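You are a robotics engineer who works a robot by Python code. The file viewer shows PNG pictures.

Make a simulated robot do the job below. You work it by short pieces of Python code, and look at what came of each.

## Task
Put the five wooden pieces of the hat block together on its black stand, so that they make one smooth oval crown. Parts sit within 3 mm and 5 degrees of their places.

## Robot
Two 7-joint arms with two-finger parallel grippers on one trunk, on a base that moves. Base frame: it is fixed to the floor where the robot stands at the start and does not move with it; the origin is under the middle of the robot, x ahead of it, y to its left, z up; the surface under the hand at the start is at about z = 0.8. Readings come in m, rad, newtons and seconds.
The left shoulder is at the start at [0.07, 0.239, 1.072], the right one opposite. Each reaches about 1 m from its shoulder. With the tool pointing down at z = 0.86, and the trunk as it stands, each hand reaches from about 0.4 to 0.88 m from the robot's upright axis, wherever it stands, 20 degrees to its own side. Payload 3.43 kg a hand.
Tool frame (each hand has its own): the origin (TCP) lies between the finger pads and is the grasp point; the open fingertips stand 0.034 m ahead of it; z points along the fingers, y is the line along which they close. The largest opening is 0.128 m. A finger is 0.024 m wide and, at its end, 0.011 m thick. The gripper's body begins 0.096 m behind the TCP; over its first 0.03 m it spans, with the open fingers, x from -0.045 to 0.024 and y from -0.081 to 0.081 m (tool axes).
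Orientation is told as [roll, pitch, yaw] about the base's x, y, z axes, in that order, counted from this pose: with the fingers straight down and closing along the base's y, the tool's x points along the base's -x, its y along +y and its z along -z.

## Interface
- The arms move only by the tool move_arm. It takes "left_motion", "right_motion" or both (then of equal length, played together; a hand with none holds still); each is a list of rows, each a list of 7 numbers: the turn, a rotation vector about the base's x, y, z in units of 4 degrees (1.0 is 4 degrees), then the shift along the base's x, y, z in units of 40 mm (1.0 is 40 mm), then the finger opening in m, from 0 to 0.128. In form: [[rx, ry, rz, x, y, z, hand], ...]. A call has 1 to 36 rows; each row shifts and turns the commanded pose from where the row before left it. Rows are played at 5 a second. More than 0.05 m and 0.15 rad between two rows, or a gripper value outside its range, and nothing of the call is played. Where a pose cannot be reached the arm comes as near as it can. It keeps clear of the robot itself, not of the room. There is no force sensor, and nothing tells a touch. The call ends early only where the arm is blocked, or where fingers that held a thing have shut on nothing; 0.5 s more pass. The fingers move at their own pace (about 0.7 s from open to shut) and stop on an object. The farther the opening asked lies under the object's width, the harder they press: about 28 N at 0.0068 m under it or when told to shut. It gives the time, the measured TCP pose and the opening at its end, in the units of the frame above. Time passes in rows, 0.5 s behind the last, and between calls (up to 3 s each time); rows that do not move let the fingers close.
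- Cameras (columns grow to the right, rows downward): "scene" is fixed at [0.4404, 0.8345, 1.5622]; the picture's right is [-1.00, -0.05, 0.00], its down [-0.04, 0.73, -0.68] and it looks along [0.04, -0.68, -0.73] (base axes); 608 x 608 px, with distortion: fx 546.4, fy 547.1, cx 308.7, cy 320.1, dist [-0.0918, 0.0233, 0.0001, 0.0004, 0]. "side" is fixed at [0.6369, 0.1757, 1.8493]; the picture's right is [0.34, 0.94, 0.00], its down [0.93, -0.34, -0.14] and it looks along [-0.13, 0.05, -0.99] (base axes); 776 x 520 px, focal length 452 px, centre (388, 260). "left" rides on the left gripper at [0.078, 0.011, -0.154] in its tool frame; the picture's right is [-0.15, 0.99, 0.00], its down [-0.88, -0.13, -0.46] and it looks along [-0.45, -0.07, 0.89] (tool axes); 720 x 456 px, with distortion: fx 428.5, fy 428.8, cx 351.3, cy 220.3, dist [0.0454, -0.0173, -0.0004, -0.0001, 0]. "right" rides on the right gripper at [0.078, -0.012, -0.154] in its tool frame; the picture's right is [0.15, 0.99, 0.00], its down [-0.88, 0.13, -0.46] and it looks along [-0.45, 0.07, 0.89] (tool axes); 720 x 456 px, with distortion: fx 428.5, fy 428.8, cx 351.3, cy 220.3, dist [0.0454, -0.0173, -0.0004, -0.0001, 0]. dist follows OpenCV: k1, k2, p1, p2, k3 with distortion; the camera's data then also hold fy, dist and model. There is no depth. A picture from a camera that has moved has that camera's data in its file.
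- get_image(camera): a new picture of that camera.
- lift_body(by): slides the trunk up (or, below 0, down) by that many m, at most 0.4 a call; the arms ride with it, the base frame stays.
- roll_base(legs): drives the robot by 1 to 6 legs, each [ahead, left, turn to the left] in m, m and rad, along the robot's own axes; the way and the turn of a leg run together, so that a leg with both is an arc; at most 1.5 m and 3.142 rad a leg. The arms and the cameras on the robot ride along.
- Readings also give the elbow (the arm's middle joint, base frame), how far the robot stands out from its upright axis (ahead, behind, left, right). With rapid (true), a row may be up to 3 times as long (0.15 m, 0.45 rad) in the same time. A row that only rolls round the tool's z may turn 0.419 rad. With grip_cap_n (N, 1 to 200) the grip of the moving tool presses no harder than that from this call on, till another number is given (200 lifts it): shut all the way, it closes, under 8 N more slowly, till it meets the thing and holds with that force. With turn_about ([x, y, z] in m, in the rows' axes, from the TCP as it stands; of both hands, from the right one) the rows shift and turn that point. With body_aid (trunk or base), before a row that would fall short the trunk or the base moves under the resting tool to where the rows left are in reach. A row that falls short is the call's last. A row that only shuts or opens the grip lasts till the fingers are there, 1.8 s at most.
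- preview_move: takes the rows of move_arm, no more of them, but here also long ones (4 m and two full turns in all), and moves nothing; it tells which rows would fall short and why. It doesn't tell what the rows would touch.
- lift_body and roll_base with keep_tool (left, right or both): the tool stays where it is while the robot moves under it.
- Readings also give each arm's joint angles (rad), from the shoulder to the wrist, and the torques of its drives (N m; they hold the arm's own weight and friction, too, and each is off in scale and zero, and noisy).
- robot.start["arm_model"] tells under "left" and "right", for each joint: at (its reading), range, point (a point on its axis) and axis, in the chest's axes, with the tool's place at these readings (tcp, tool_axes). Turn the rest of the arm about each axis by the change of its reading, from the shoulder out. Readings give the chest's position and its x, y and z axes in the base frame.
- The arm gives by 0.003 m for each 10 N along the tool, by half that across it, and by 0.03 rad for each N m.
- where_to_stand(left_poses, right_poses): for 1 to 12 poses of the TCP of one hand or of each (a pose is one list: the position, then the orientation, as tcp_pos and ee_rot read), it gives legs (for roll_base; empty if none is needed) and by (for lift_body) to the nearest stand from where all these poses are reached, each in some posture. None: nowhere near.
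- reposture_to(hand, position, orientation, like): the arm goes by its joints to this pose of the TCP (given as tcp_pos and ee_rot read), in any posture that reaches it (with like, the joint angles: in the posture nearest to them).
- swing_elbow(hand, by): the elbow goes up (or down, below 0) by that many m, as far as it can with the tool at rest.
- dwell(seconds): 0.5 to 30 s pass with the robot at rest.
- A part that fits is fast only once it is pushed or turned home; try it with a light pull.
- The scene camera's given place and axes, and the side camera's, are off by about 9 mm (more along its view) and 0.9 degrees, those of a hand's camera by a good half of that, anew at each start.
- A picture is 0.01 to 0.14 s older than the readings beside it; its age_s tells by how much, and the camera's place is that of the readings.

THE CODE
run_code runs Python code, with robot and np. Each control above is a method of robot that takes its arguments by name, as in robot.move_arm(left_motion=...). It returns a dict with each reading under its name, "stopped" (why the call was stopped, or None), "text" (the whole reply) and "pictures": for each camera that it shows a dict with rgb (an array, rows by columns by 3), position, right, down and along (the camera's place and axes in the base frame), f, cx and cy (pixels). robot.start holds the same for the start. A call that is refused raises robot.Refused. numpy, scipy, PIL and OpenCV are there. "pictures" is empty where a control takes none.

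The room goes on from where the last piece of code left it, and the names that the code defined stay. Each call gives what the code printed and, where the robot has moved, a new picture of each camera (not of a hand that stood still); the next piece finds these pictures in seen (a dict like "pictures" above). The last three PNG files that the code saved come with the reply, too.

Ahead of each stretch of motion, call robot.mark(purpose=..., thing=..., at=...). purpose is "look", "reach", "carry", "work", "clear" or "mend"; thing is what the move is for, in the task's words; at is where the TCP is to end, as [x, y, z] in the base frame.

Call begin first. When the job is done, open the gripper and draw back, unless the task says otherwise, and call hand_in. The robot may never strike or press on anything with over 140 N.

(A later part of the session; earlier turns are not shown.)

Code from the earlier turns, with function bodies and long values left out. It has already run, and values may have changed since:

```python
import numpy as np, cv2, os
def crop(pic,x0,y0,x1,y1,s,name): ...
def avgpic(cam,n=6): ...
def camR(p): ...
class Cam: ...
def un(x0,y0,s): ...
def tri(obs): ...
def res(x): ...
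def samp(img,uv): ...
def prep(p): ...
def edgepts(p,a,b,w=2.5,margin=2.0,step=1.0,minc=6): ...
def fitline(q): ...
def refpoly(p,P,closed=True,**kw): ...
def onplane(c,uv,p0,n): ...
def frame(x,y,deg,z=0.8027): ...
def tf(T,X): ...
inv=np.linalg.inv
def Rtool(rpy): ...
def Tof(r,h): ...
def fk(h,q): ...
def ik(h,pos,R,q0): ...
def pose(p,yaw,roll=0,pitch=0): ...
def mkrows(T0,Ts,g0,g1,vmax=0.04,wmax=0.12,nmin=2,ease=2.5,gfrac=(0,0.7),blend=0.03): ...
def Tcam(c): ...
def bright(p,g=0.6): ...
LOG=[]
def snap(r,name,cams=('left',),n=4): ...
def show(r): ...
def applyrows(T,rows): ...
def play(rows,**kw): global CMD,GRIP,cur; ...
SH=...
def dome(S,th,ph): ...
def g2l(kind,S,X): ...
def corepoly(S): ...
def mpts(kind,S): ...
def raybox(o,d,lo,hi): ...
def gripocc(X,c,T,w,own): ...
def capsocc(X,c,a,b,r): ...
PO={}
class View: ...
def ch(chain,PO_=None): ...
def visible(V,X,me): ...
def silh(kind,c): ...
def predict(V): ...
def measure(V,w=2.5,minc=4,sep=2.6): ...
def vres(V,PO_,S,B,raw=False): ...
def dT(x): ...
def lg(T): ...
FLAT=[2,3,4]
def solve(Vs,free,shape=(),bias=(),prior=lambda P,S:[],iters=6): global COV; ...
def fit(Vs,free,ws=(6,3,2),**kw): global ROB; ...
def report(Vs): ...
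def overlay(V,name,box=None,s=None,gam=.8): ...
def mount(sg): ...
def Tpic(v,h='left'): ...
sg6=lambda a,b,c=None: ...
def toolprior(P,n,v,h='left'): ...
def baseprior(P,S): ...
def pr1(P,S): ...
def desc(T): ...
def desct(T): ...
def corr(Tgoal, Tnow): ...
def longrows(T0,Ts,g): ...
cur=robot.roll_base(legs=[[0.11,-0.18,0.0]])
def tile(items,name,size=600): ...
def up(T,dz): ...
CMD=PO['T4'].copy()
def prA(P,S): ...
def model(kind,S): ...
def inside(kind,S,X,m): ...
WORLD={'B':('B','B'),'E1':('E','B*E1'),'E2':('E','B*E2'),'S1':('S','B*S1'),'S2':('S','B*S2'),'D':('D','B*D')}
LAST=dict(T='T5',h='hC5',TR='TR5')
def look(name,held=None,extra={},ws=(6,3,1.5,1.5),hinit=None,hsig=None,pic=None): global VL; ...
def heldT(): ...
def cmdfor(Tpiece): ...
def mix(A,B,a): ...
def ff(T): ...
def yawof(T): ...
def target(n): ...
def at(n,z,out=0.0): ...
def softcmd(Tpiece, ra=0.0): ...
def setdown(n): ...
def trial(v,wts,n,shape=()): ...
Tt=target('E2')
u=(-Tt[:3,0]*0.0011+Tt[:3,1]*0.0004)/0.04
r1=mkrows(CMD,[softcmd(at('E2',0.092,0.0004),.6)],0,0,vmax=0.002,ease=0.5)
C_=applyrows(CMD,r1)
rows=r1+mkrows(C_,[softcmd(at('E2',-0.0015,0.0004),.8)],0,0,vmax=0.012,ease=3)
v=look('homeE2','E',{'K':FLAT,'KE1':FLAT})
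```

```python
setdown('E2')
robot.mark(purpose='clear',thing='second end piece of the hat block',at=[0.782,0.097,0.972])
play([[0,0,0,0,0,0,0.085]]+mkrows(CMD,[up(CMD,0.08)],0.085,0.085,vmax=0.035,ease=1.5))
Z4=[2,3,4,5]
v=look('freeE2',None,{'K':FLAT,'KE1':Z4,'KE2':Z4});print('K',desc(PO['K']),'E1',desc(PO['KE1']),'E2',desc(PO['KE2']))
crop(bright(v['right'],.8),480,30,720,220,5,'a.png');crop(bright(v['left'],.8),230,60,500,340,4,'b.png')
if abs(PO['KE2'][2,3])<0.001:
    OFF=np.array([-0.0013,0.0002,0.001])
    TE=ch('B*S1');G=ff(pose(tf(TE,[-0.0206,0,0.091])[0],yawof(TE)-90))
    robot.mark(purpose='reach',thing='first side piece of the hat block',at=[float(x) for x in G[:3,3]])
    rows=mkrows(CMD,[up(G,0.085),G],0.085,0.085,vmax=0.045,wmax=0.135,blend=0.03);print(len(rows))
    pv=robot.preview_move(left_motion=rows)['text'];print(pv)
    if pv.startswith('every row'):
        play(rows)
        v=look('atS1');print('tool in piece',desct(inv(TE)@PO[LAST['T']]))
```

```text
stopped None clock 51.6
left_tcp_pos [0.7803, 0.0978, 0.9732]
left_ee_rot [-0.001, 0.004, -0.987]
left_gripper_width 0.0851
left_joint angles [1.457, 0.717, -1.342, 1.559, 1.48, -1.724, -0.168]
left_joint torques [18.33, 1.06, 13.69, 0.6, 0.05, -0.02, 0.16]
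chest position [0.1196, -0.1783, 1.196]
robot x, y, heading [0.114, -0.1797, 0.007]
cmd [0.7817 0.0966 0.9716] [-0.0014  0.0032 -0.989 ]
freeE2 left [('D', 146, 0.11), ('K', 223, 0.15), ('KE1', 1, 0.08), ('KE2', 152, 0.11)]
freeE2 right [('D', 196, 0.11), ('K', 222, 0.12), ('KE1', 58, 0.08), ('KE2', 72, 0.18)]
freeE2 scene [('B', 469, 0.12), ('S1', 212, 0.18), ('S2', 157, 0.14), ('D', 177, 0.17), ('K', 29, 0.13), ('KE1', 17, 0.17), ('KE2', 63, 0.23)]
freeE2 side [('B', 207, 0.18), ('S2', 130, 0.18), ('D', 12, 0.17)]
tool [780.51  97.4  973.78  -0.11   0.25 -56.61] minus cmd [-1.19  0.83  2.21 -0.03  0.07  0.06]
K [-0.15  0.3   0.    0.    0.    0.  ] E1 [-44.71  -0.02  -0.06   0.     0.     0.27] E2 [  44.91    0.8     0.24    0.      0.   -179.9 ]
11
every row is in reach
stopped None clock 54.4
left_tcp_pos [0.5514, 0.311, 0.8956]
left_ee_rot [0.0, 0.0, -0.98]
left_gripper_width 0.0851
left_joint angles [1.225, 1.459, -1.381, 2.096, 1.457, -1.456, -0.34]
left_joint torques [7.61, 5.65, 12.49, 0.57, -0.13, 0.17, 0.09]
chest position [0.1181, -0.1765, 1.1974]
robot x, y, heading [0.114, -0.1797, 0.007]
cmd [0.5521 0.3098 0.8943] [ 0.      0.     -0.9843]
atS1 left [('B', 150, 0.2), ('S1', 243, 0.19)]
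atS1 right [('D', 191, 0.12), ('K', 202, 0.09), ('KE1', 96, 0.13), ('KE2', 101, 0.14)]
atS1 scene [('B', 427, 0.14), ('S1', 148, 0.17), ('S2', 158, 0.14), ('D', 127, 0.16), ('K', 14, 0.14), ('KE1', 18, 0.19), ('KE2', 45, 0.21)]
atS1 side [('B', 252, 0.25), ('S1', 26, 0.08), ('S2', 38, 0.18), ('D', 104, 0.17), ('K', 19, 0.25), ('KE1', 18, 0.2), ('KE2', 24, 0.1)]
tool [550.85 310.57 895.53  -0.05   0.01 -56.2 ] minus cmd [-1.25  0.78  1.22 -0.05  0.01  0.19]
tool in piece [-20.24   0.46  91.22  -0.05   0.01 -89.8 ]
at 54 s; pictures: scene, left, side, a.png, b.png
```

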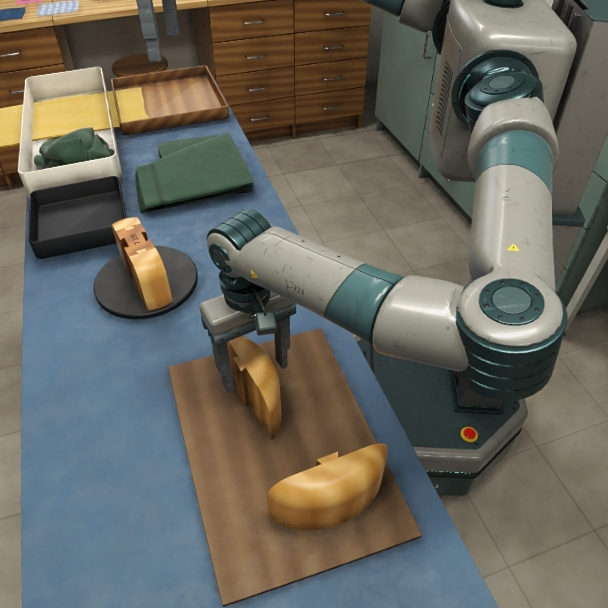

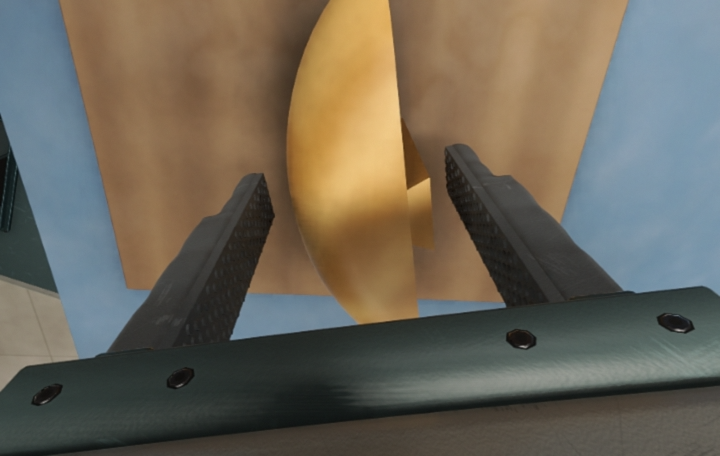

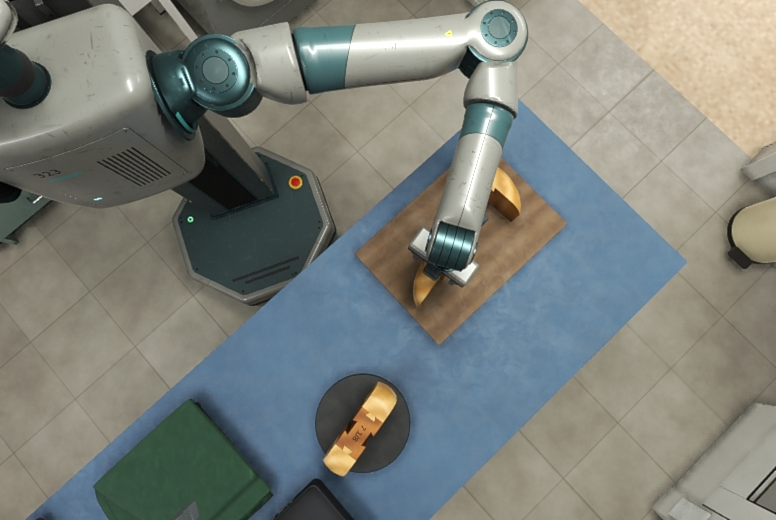

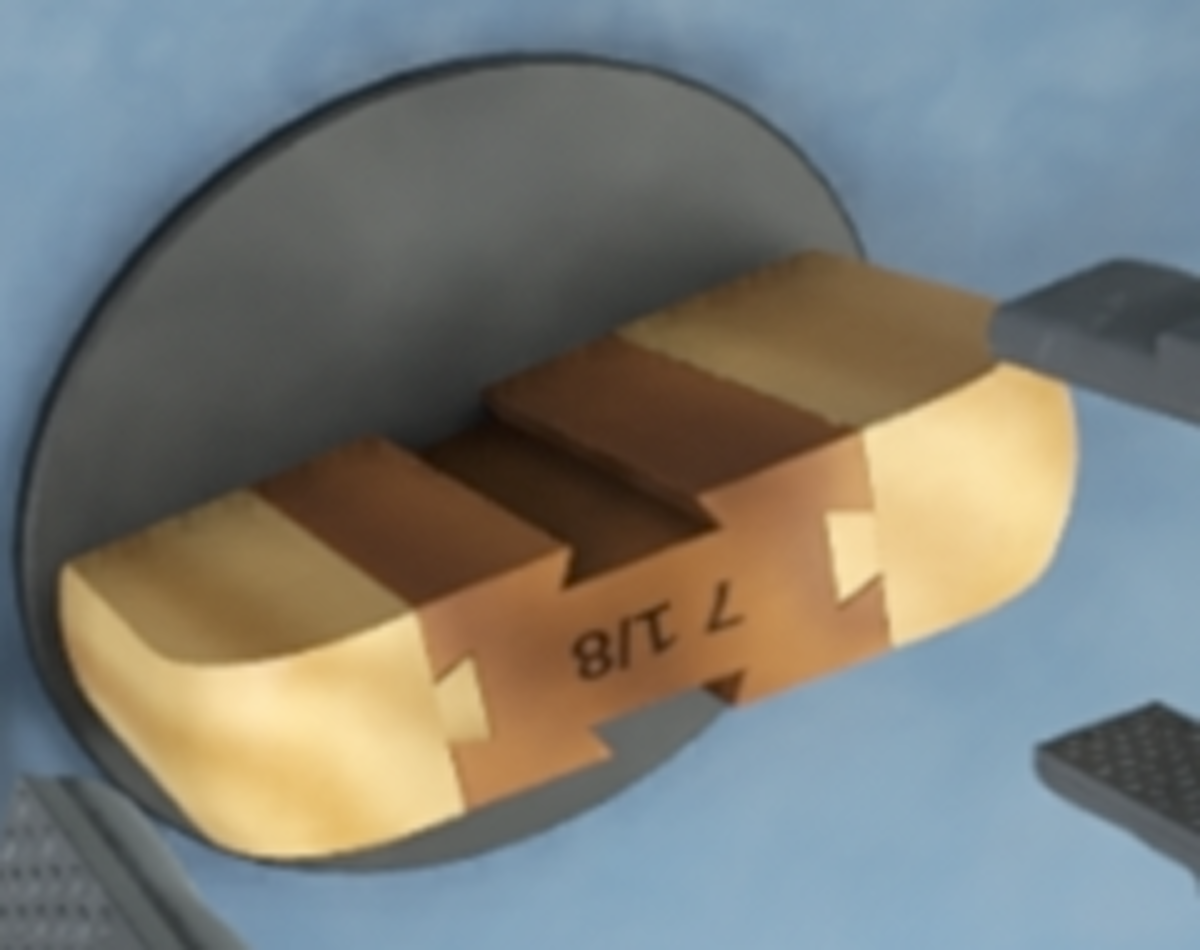

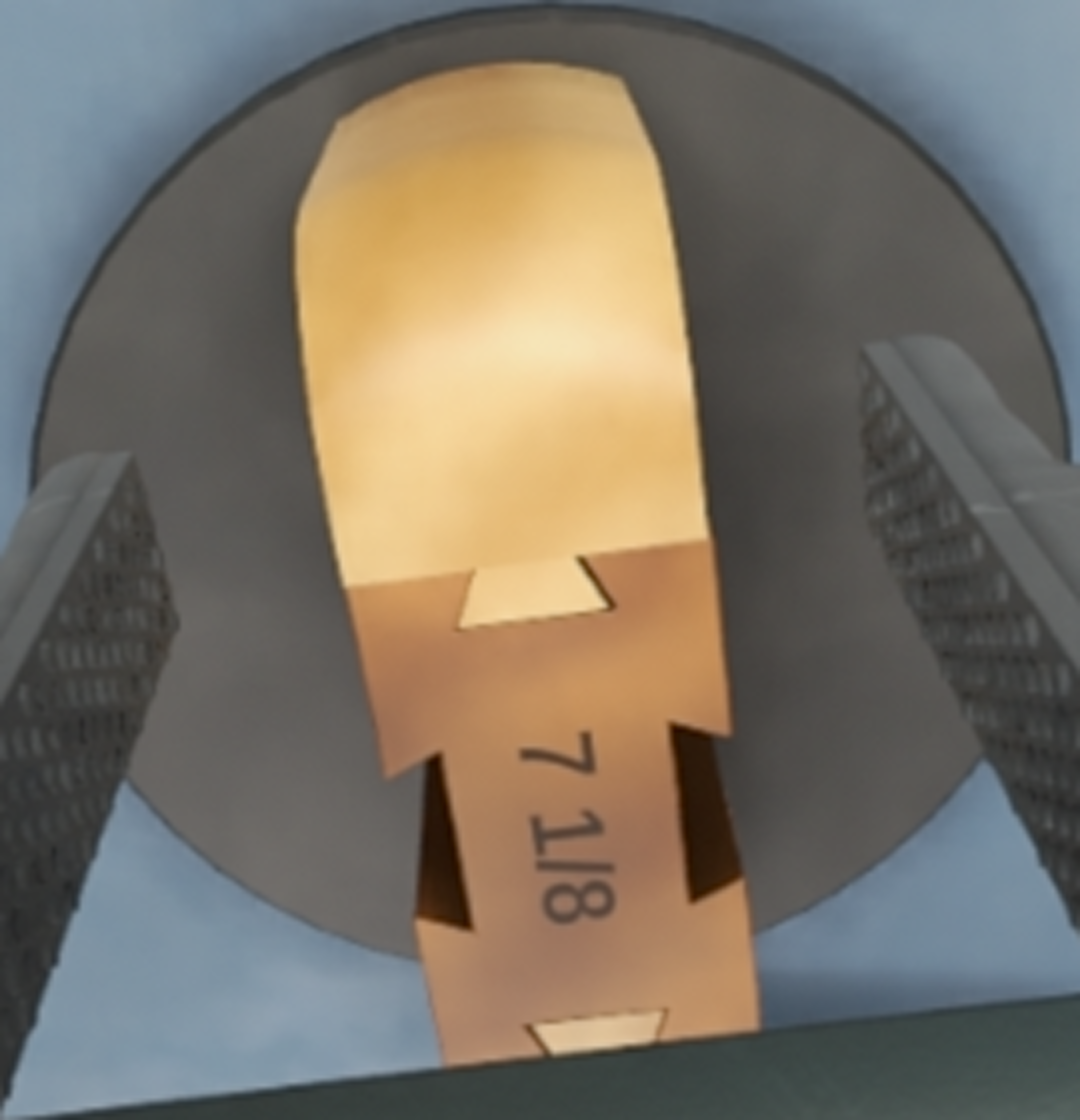

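```python
play([[0,0,0,0,0,0,0.0]])
del WORLD['S1']
v=look('gripS1','S',hinit=TE)
if 0.055<cur['left_gripper_width']<0.061:
    OFF=np.array([-0.0010,0.0012,0.001])
    GT=ff(at('S1',0,0.0015)@inv(PO[LAST['h']]))
    robot.mark(purpose='carry',thing='first side piece of the hat block',at=[float(x) for x in up(GT,0.045)[:3,3]])
    rows=mkrows(CMD,[up(CMD,0.12),up(GT,0.132),up(GT,0.109)],0,0,vmax=0.04,wmax=0.135,blend=0.03);print(len(rows))
    pv=robot.preview_move(left_motion=rows)['text'];print(pv)
    if pv.startswith('every row'):
        play(rows)
        v=look('overS1','S',{},pic=tf(target('S1'),[0,0,.1]));print('rel',desc(inv(target('S1'))@heldT()),'K',desc(PO['K']))
```

```text
stopped None clock 55.4
left_tcp_pos [0.5512, 0.3115, 0.8956]
left_ee_rot [-0.002, 0.0, -0.983]
left_gripper_width 0.0581
left_joint angles [1.225, 1.459, -1.381, 2.096, 1.459, -1.456, -0.342]
left_joint torques [7.64, 5.6, 12.43, 0.99, 0.11, 0.37, 0.03]
chest position [0.1181, -0.1764, 1.1974]
robot x, y, heading [0.114, -0.1796, 0.007]
cmd [0.5521 0.3098 0.8943] [ 0.      0.     -0.9843]
gripS1 left [('B', 135, 0.2), ('h25', 200, 0.18)]
gripS1 right [('D', 192, 0.11), ('K', 204, 0.1), ('KE1', 96, 0.15), ('KE2', 100, 0.14)]
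gripS1 scene [('B', 426, 0.14), ('S2', 158, 0.15), ('D', 126, 0.17), ('K', 14, 0.16), ('KE1', 18, 0.2), ('KE2', 45, 0.21), ('h25', 122, 0.17)]
gripS1 side [('B', 252, 0.26), ('S2', 38, 0.18), ('D', 104, 0.17), ('K', 19, 0.25), ('KE1', 18, 0.21), ('KE2', 24, 0.1), ('h25', 26, 0.13)]
tool [550.57 310.78 895.1   -0.1    0.06 -56.3 ] minus cmd [-1.53  0.99  0.79 -0.1   0.06  0.09]
in hand change [ 0.46 -0.15 -0.41  0.15  0.05 -0.09] world [567.92 321.46 804.01   0.12   0.    33.55]
15
every row is in reach
stopped None clock 58.9
left_tcp_pos [0.776, 0.0166, 1.0122]
left_ee_rot [-0.004, 0.001, -0.983]
left_gripper_width 0.0581
left_joint angles [1.559, 0.59, -1.401, 1.571, 1.559, -1.733, -0.003]
left_joint torques [19.86, 0.72, 15.42, 0.45, -0.09, 0.19, 0.01]
chest position [0.1202, -0.1788, 1.1966]
robot x, y, heading [0.114, -0.1796, 0.007]
cmd [0.7778 0.0147 1.0099] [-0.0017 -0.001  -0.9867]
overS1 left [('D', 139, 0.14), ('K', 92, 0.07), ('KE1', 1, 0.76), ('KE2', 12, 0.15), ('h26', 188, 0.19)]
overS1 right [('D', 143, 0.09), ('K', 17, 0.12), ('KE1', 67, 0.15), ('h26', 159, 0.13)]
overS1 scene [('B', 487, 0.13), ('S2', 157, 0.14), ('D', 167, 0.17), ('K', 8, 0.14), ('KE1', 18, 0.23), ('KE2', 55, 0.23), ('h26', 115, 0.3)]
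overS1 side [('B', 233, 0.21), ('S2', 152, 0.18), ('D', 36, 0.12)]
tool [ 775.24   15.74 1012.24   -0.14    0.15  -56.27] minus cmd [-2.59  1.04  2.35 -0.04  0.21  0.26]
in hand change [ 0.14 -0.25  0.54 -0.25 -0.11  0.  ] world [792.7   26.37 921.68  -0.05  -0.06  33.58]
rel [ -2.85   0.9  110.87  -0.05  -0.06   0.27] K [-0.15  0.3   0.    0.    0.    0.  ]
at 59 s; pictures: scene, left, side, a.png
```

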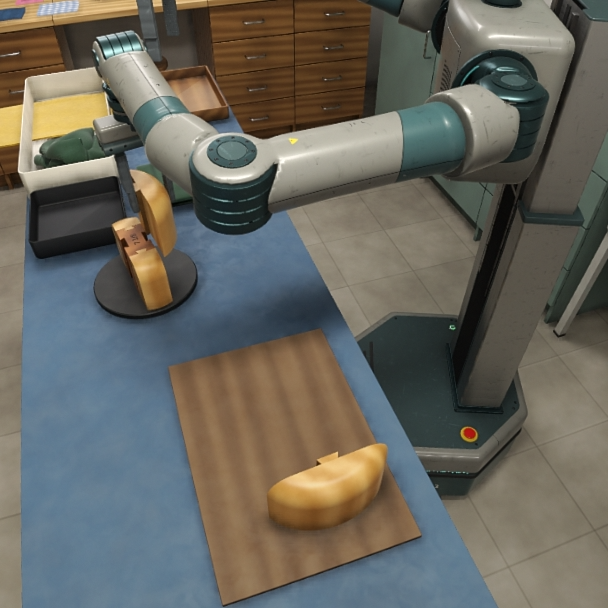

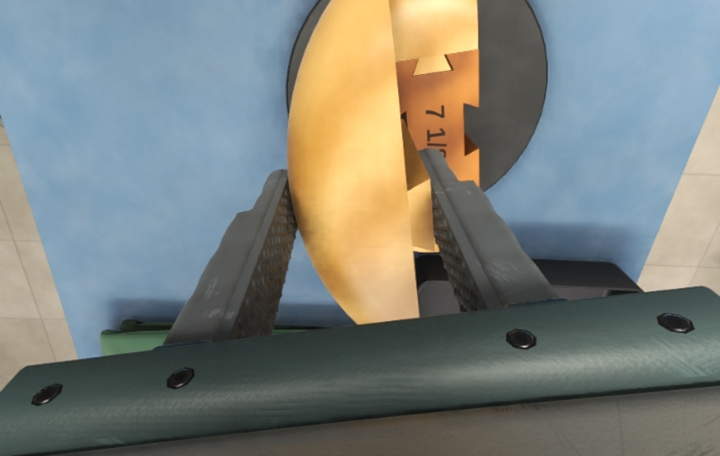

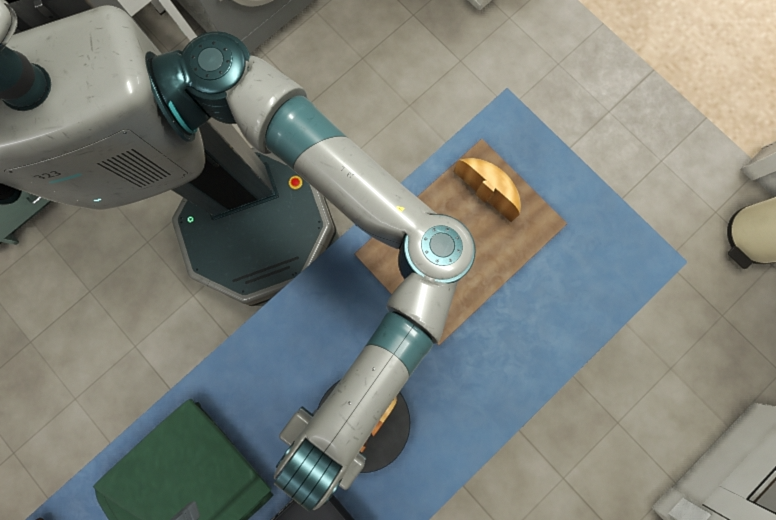

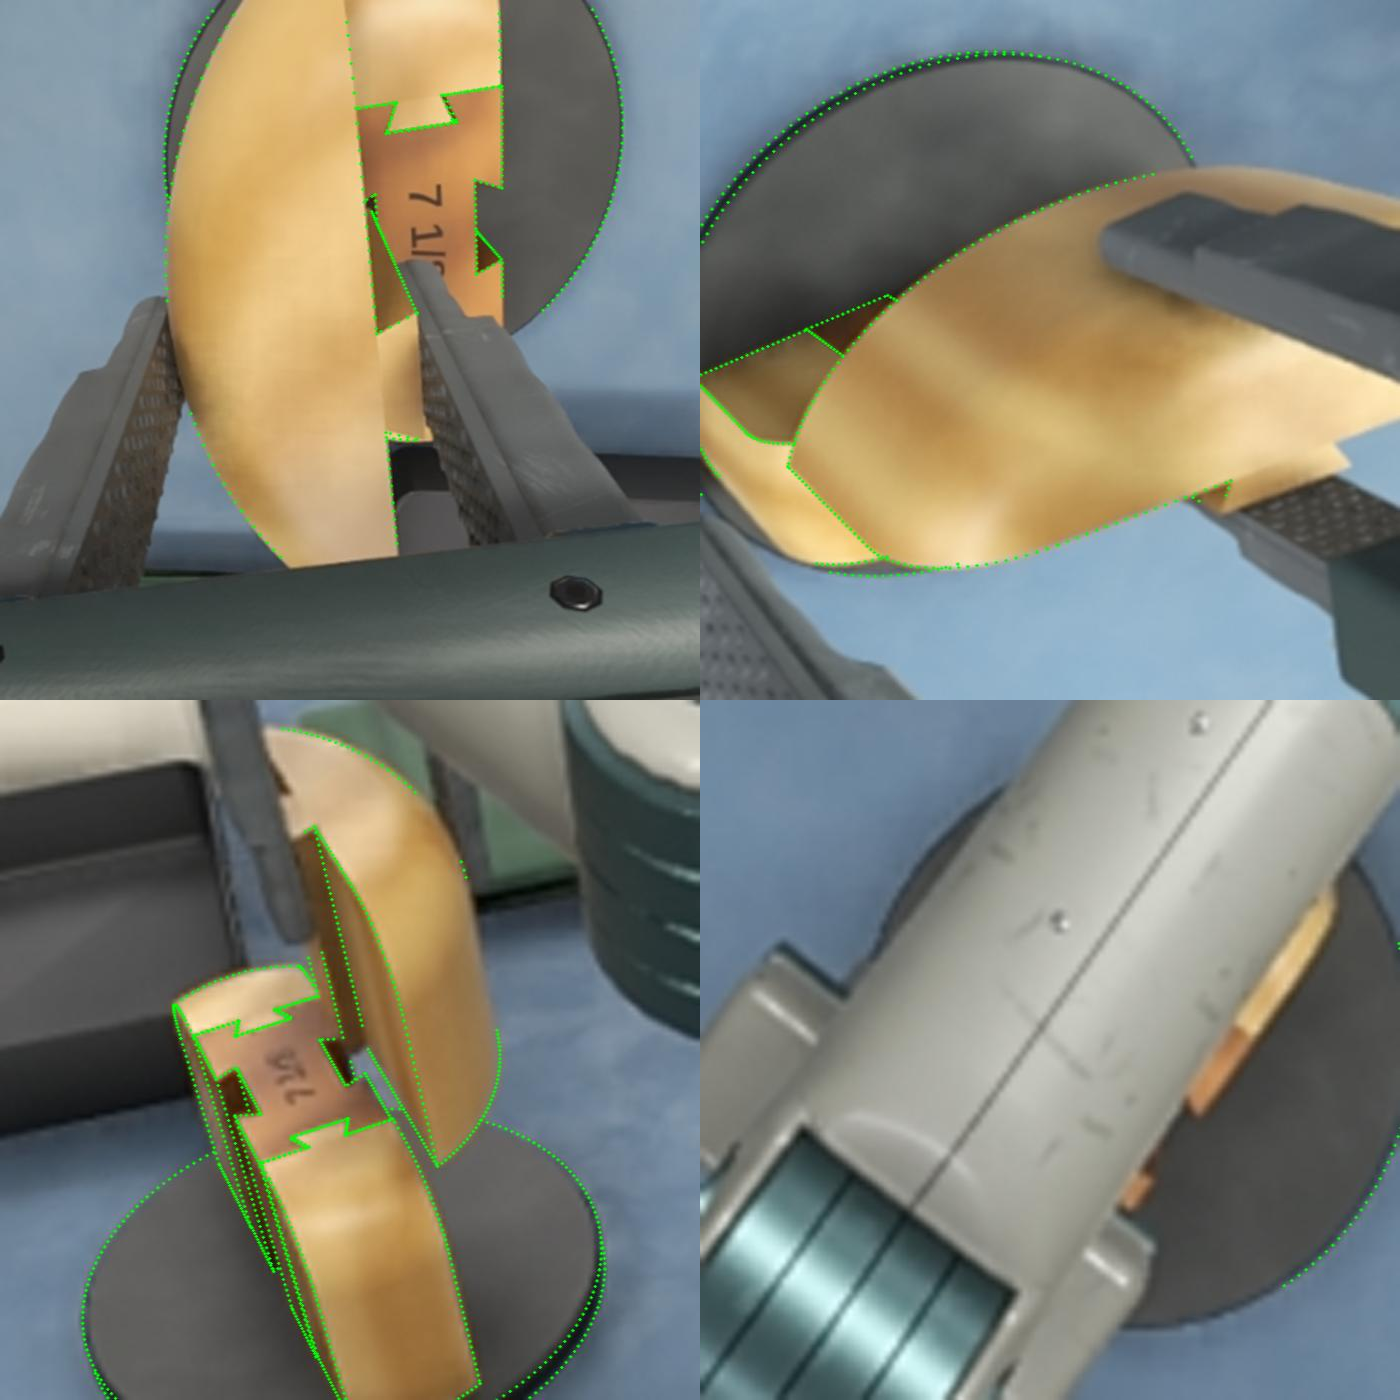

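```python
o=frame(0,0.0002,0,0)
rows=mkrows(CMD,[softcmd(at('S1',0.105,0.0018)@o,.6),softcmd(at('S1',0.096,0.0018)@o,.6)],0,0,vmax=0.004,ease=1,blend=0.001)
print(len(rows));play(rows)
v=look('inS1','S',{});print('rel',desc(inv(target('S1'))@heldT()),'K',desc(PO['K']))
```

```text
5
stopped None clock 60.4
left_tcp_pos [0.7774, 0.0164, 0.9961]
left_ee_rot [-0.005, 0.005, -0.987]
left_gripper_width 0.0581
left_joint angles [1.536, 0.588, -1.408, 1.564, 1.539, -1.716, -0.017]
left_joint torques [19.91, 0.13, 15.03, 0.37, -0.02, 0.32, -0.01]
chest position [0.1201, -0.179, 1.1966]
robot x, y, heading [0.114, -0.1796, 0.007]
cmd [0.7791 0.0147 0.995 ] [-0.0023 -0.0005 -0.9895]
inS1 left [('D', 144, 0.14), ('K', 82, 0.12), ('KE1', 9, 1.58), ('KE2', 11, 0.41), ('h27', 195, 0.25)]
inS1 right [('D', 177, 0.1), ('K', 5, 0.21), ('KE1', 65, 0.23), ('h27', 148, 0.17)]
inS1 scene [('B', 487, 0.13), ('S2', 156, 0.14), ('D', 165, 0.16), ('K', 1, 0.26), ('KE1', 14, 0.25), ('KE2', 46, 0.24), ('h27', 102, 0.31)]
inS1 side [('B', 237, 0.21), ('S2', 151, 0.19), ('D', 36, 0.08)]
tool [777.71  15.72 996.58  -0.22   0.29 -56.64] minus cmd [-1.42  0.98  1.55 -0.09  0.32  0.05]
in hand change [-0.11  0.37 -0.49  0.27  0.08  0.02] world [794.71  26.62 905.5    0.37   0.1   33.23]
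rel [-1.03 -0.   94.69  0.37  0.1  -0.08] K [-0.15  0.3   0.    0.    0.    0.  ]
at 60 s; pictures: scene, left, side
```

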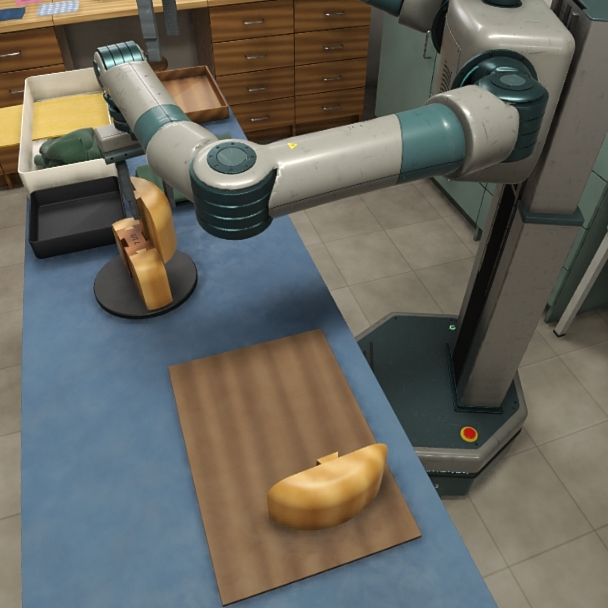

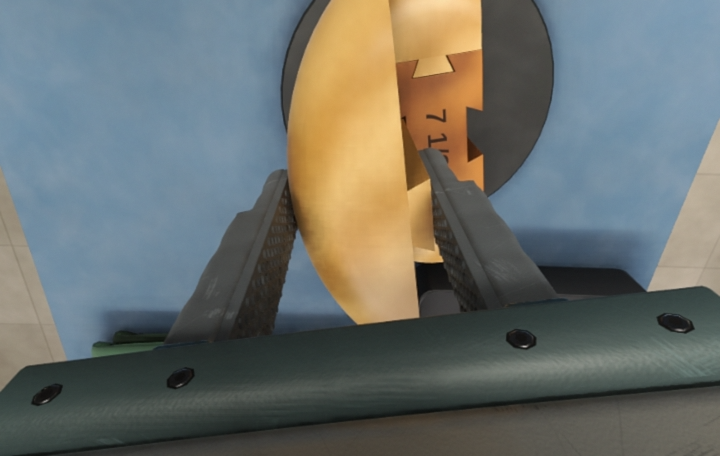

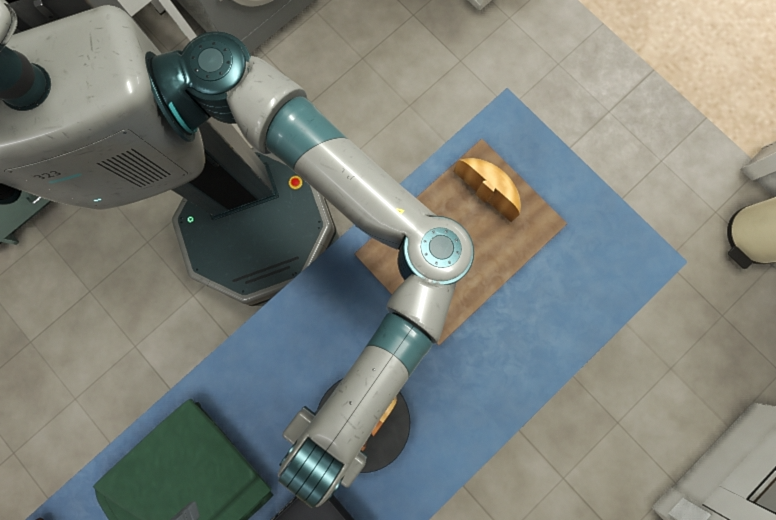

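```python
zt=0.0455
rows=mkrows(CMD,[softcmd(at('S1',0.089,0.0005),.4),softcmd(at('S1',zt,0.0004),.5)],0,0,vmax=0.011,ease=3,blend=0.002)
print(len(rows));play(rows)
v=look('midS1','S',{'K':FLAT,'KE1':FLAT,'KE2':FLAT},pic=tf(target('S1'),[0,0,.1]));print('rel',desc(inv(target('S1'))@heldT()),'K',desc(PO['K']),desc(PO['KE1']),desc(PO['KE2']))
```

```text
7
stopped None clock 62.0
left_tcp_pos [0.78, 0.0176, 0.9479]
left_ee_rot [-0.001, 0.006, -0.984]
left_gripper_width 0.0581
left_joint angles [1.466, 0.588, -1.428, 1.564, 1.48, -1.658, -0.023]
left_joint torques [19.16, -0.78, 14.84, 1.57, 0.15, 0.96, -0.06]
chest position [0.1199, -0.1787, 1.1966]
robot x, y, heading [0.114, -0.1796, 0.007]
cmd [0.7794 0.0153 0.9458] [-0.0014 -0.0037 -0.9888]
midS1 left [('D', 152, 0.16), ('K', 52, 0.06), ('KE1', 13, 0.17), ('KE2', 11, 0.21), ('h28', 175, 0.2)]
midS1 right [('D', 164, 0.11), ('K', 18, 0.09), ('KE1', 50, 0.09), ('h28', 146, 0.1)]
midS1 scene [('B', 487, 0.13), ('S2', 159, 0.13), ('D', 163, 0.15), ('K', 4, 0.18), ('KE1', 9, 0.32), ('KE2', 34, 0.14), ('h28', 78, 0.4)]
midS1 side [('B', 234, 0.21), ('S2', 149, 0.19), ('D', 36, 0.09)]
tool [778.79  15.75 948.19  -0.08   0.32 -56.5 ] minus cmd [-0.65  0.47  2.37  0.    0.53  0.15]
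in hand change [ 0.17 -0.55  0.58 -0.42 -0.13 -0.04] world [796.38  26.49 857.74  -0.02  -0.17  33.33]
rel [ 0.54 -1.   46.94 -0.02 -0.17  0.13] K [-0.23  0.55  0.    0.    0.   -0.11] [-45.43   0.05  -0.06   0.     0.     0.15] [ 44.86   0.86   0.24   0.     0.   179.67]
at 62 s; pictures: scene, left, side, a.png
```

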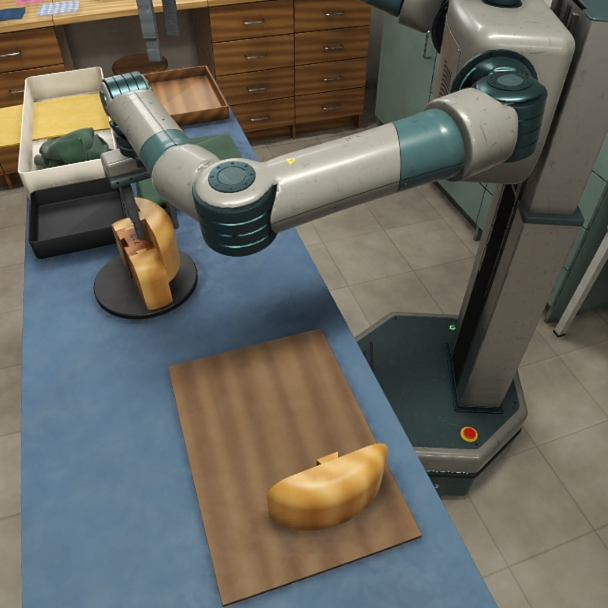

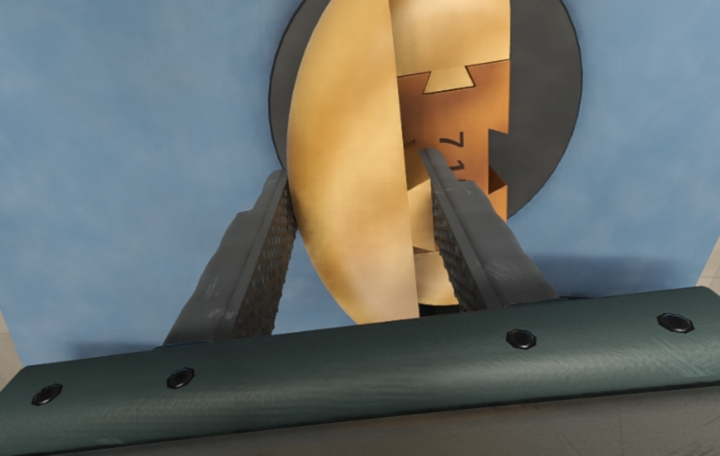

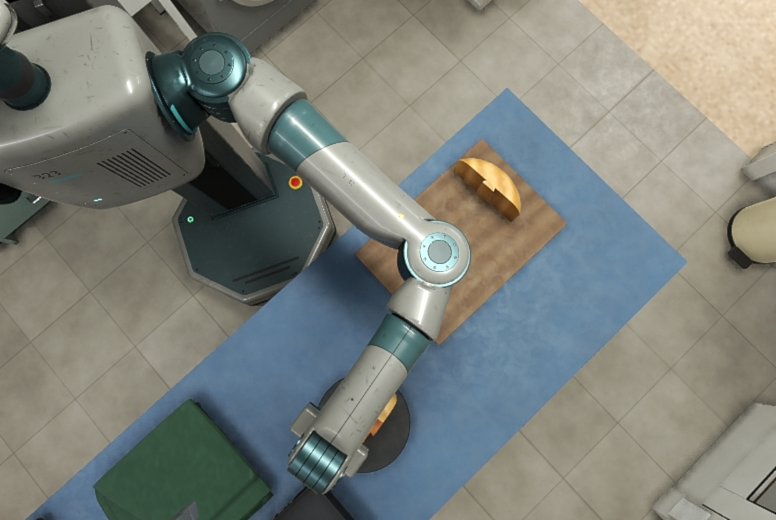

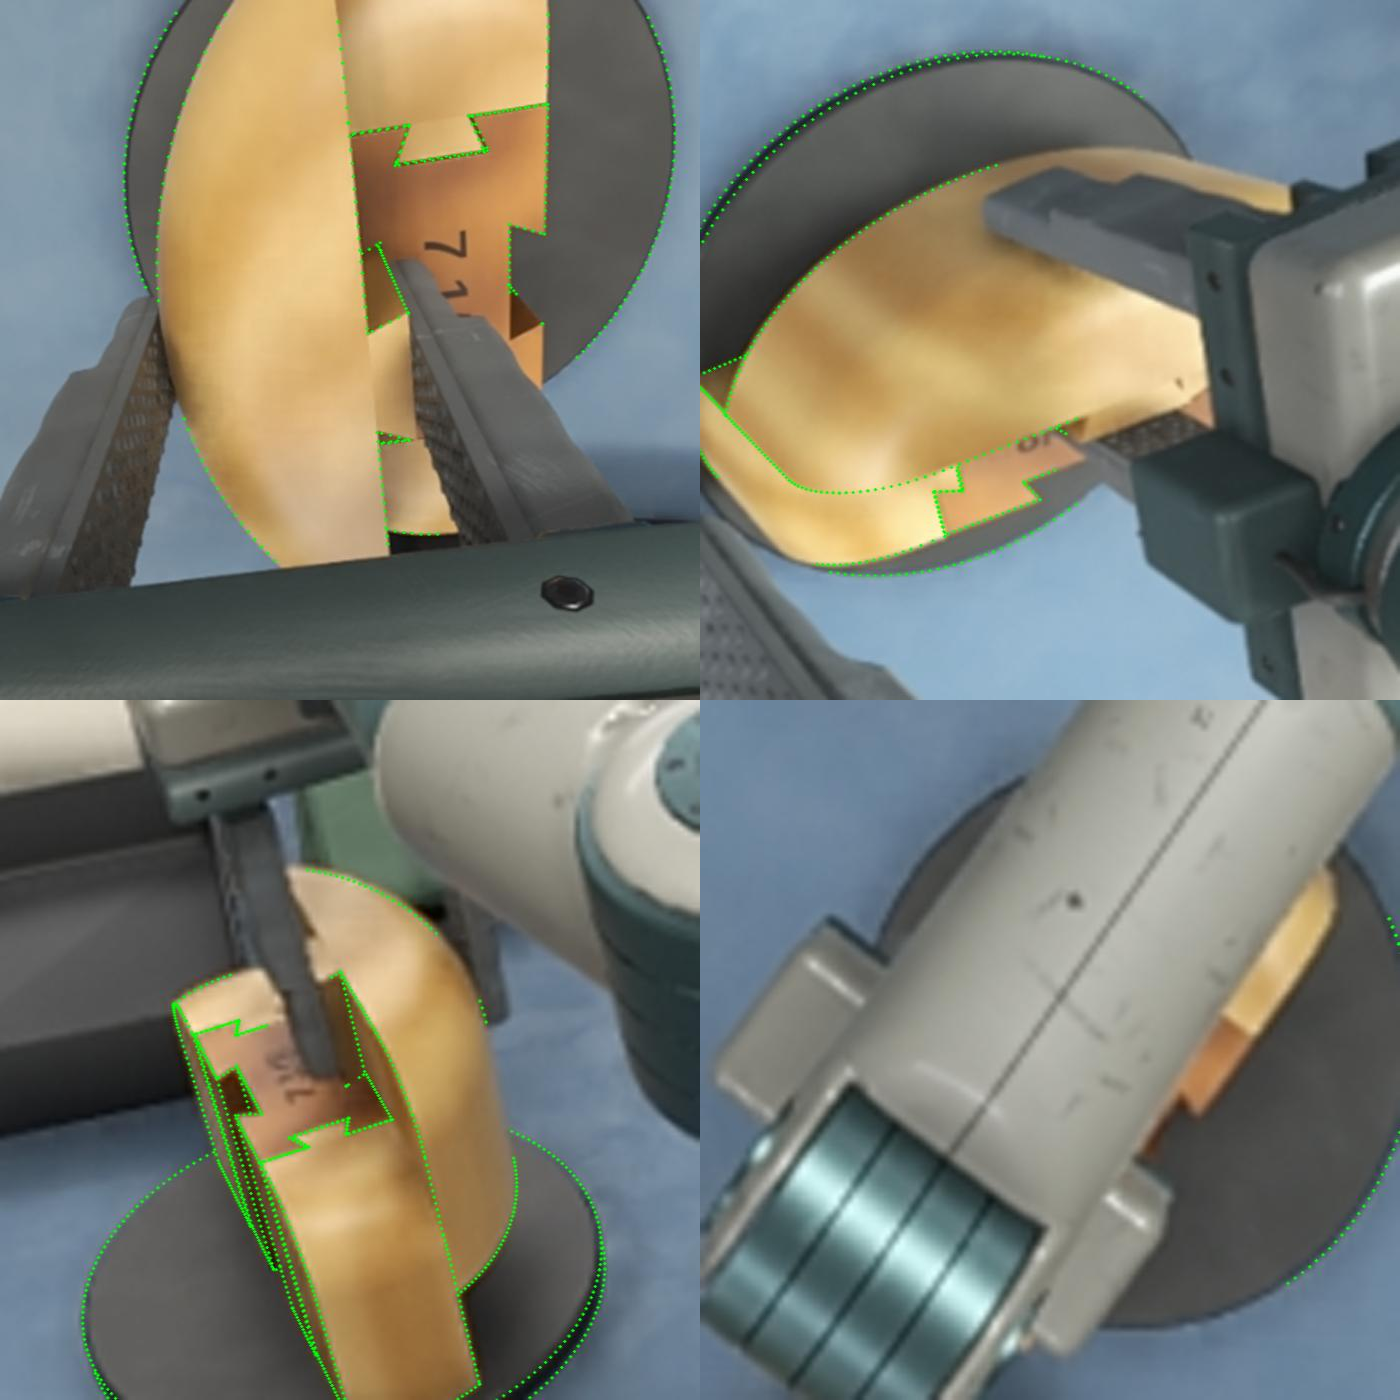

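```python
robot.mark(purpose='work',thing='first side piece of the hat block',at=[0.779,0.016,0.948])
play([[0,0.2/4,0,0.0005/.04,-0.0003/.04,0,0.0]]+[[0,0,0,0,0,0,0.0]]*3,grip_cap_n=1)
def zscan(n,kind='S'):
    # how far down the slot the piece is: score the model's edges against the pictures
    v=snap(cur,'scan',('left','scene','right'),2);LOG.pop();PO['Ts']=Tpic(v);best=[]
    for z in np.arange(0,0.052,0.002):
        PO['tmp']=at(n,z);O=list(WORLD.values())+[(kind,'tmp')];sc=0
        for V in (View(v,'right',LAST['TR']+'*MR',O,'Ts'),View(v,'scene','scene',O,'Ts')):
            o=predict(V)[-1]
            if len(o['i']): sc+=np.minimum(np.linalg.norm(samp(prep(V.p),o['uv']+o['n'])-samp(prep(V.p),o['uv']-o['n']),axis=1),60).mean()
        best.append((sc,z))
    print([(round(z*1000),round(s)) for s,z in best]);return max(best)[1]
z=zscan('S1')
v=look('easeS1','S',{},hinit=at('S1',z),ws=(3,1.5,1.5),pic=tf(target('S1'),[0,0,.1]));print('rel',desc(inv(target('S1'))@heldT()))
```

```text
stopped None clock 62.9
left_tcp_pos [0.7778, 0.0157, 0.9481]
left_ee_rot [-0.002, -0.003, -0.981]
left_gripper_width 0.0583
left_joint angles [1.464, 0.592, -1.424, 1.566, 1.482, -1.653, -0.021]
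left_joint torques [19.29, 0.22, 14.79, 0.72, 0.21, 0.3, 0.0]
chest position [0.1179, -0.179, 1.1967]
robot x, y, heading [0.114, -0.1797, 0.007]
cmd [0.7799 0.015  0.9458] [-0.0043 -0.0018 -0.9888]
[(0, 46), (2, 46), (4, 45), (6, 43), (8, 42), (10, 41), (12, 40), (14, 39), (16, 38), (18, 38), (20, 38), (22, 39), (24, 39), (26, 40), (28, 42), (30, 46), (32, 52), (34, 60), (36, 81), (38, 95), (40, 100), (42, 100), (44, 78), (46, 61), (48, 54), (50, 52)]
easeS1 left [('D', 151, 0.16), ('K', 68, 0.12), ('KE1', 12, 0.25), ('KE2', 12, 0.1), ('h29', 184, 0.2)]
easeS1 right [('D', 166, 0.11), ('K', 19, 0.07), ('KE1', 47, 0.08), ('h29', 144, 0.11)]
easeS1 scene [('B', 487, 0.13), ('S2', 157, 0.14), ('D', 164, 0.15), ('K', 3, 0.31), ('KE1', 10, 0.37), ('KE2', 33, 0.14), ('h29', 67, 0.23)]
easeS1 side [('B', 234, 0.21), ('S2', 149, 0.18), ('D', 36, 0.1)]
tool [778.2   14.96 948.28  -0.22  -0.07 -56.39] minus cmd [-1.74 -0.02  2.46  0.03  0.03  0.26]
in hand change [-0.58 -0.09 -0.33  0.04  0.2   0.39] world [795.14  26.18 851.18  -0.08   0.09  33.67]
rel [-0.66 -0.58 40.38 -0.08  0.09  0.48]
at 63 s; pictures: scene, side, a.png
```

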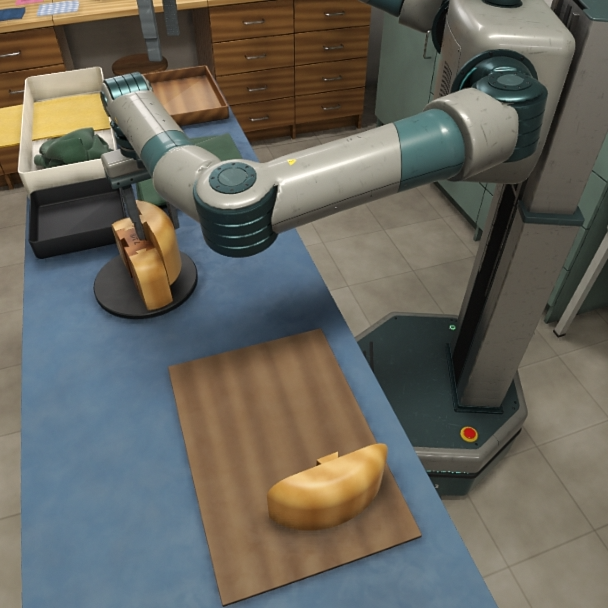

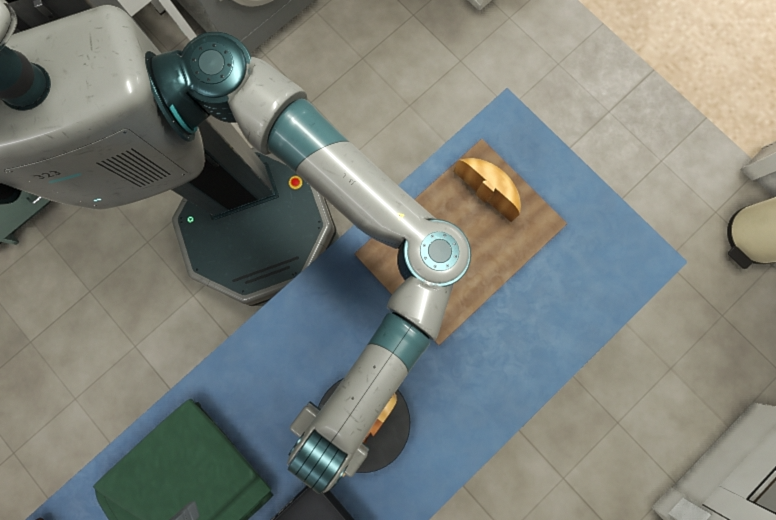

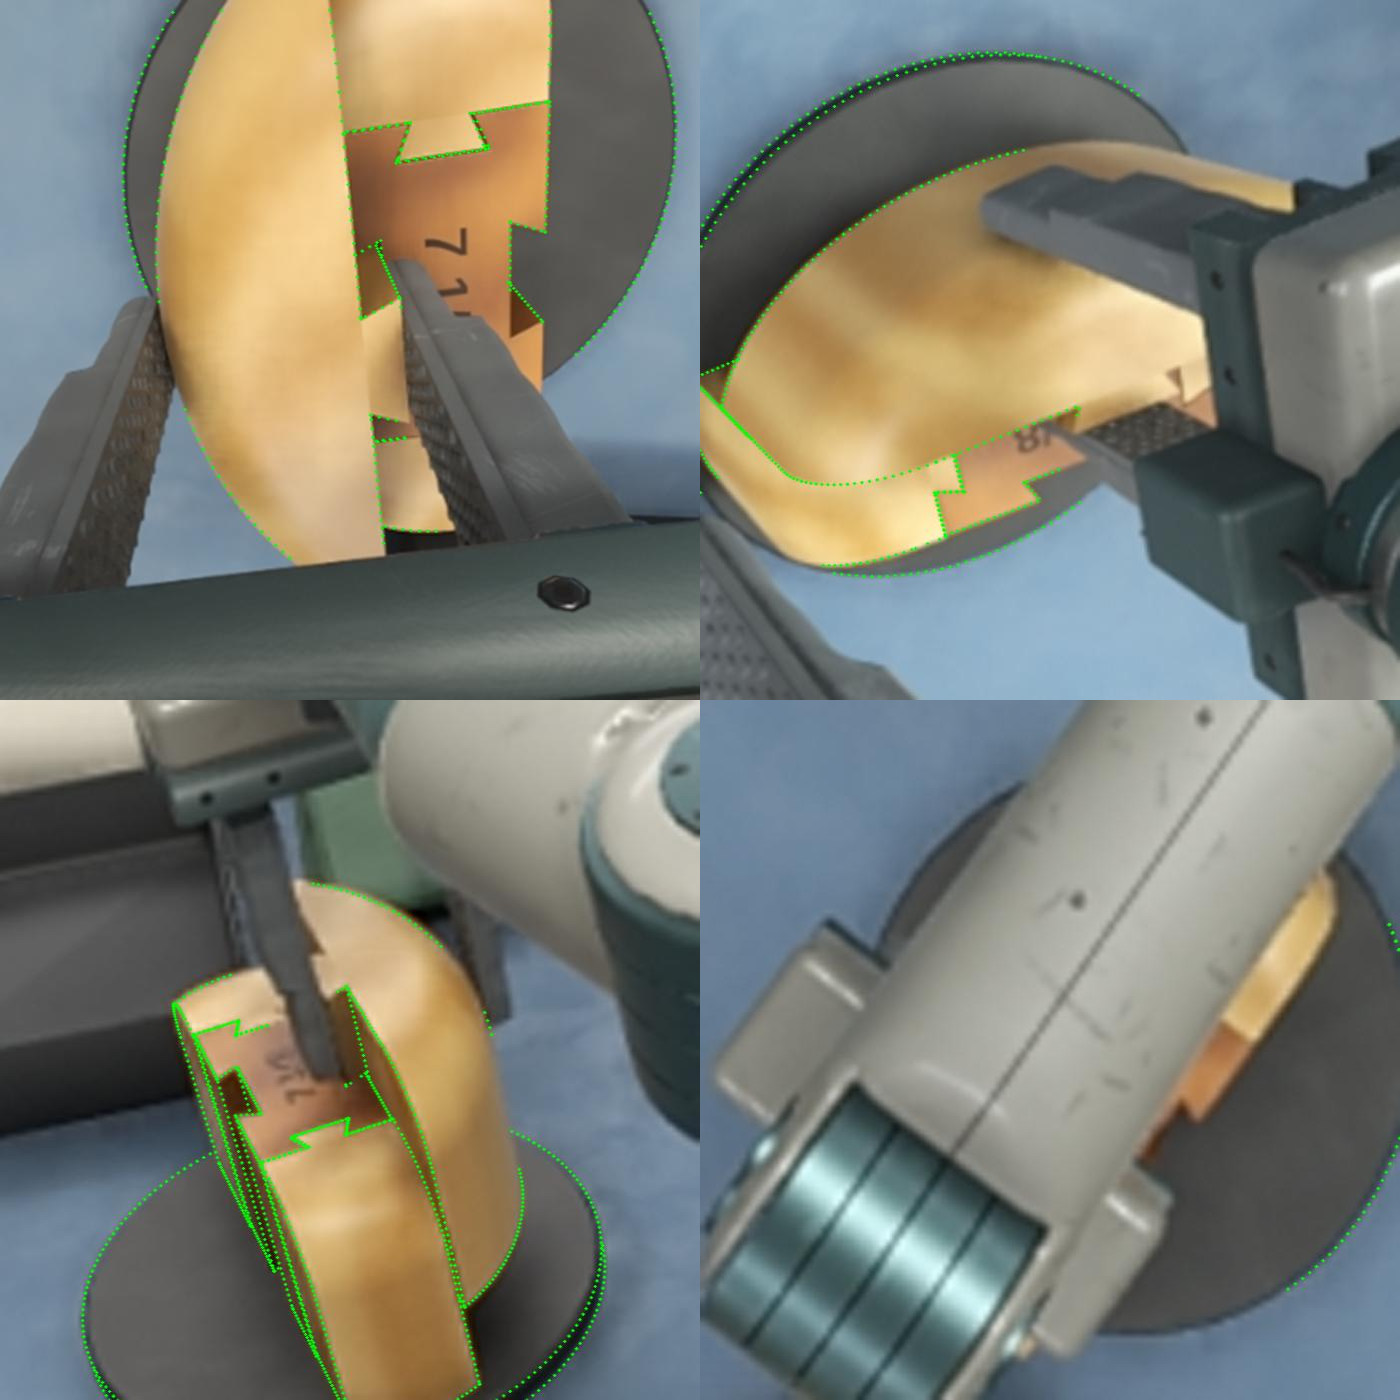

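```python
u=target('S1')[:3,0]/0.04
play([[0,0,0,*(u*d_).tolist(),0.0] for d_ in (0.0004,0.0004,0.0005,0.0006,0.0006)])
z=zscan('S1')
v=look('easeS1b','S',{},hinit=at('S1',z),ws=(3,1.5,1.5),pic=tf(target('S1'),[0,0,.1]));print('rel',desc(inv(target('S1'))@heldT()))
```

```text
stopped None clock 64.1
left_tcp_pos [0.7793, 0.0169, 0.949]
left_ee_rot [-0.006, 0.001, -0.985]
left_gripper_width 0.0583
left_joint angles [1.464, 0.59, -1.424, 1.559, 1.482, -1.656, -0.03]
left_joint torques [19.7, 2.05, 14.53, -0.03, -0.56, -0.19, 0.05]
chest position [0.1182, -0.1793, 1.1966]
robot x, y, heading [0.114, -0.1797, 0.007]
cmd [0.782  0.0163 0.9458] [-0.0043 -0.0018 -0.9888]
[(0, 38), (2, 38), (4, 38), (6, 37), (8, 38), (10, 38), (12, 38), (14, 39), (16, 39), (18, 40), (20, 42), (22, 43), (24, 44), (26, 45), (28, 48), (30, 52), (32, 58), (34, 75), (36, 92), (38, 98), (40, 92), (42, 77), (44, 50), (46, 42), (48, 39), (50, 37)]
easeS1b left [('D', 151, 0.41), ('K', 67, 0.2), ('KE1', 13, 0.56), ('KE2', 12, 0.53), ('h30', 185, 0.19)]
easeS1b right [('D', 165, 0.26), ('K', 18, 0.48), ('KE1', 46, 0.1), ('h30', 147, 0.1)]
easeS1b scene [('B', 487, 0.13), ('S2', 155, 0.13), ('D', 161, 0.15), ('KE1', 9, 0.33), ('KE2', 34, 0.24), ('h30', 77, 0.25)]
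easeS1b side [('B', 238, 0.22), ('S2', 150, 0.18), ('D', 36, 0.1)]
tool [779.28  15.27 948.01  -0.08   0.06 -56.58] minus cmd [-2.75 -1.08  2.19  0.17  0.16  0.07]
in hand change [ 1.92  0.05 -0.77  0.03 -0.1   0.2 ] world [796.37  27.09 847.52  -0.01  -0.21  33.46]
rel [ 0.87 -0.49 36.72 -0.01 -0.21  0.26]
at 64 s; pictures: scene, side, a.png
```

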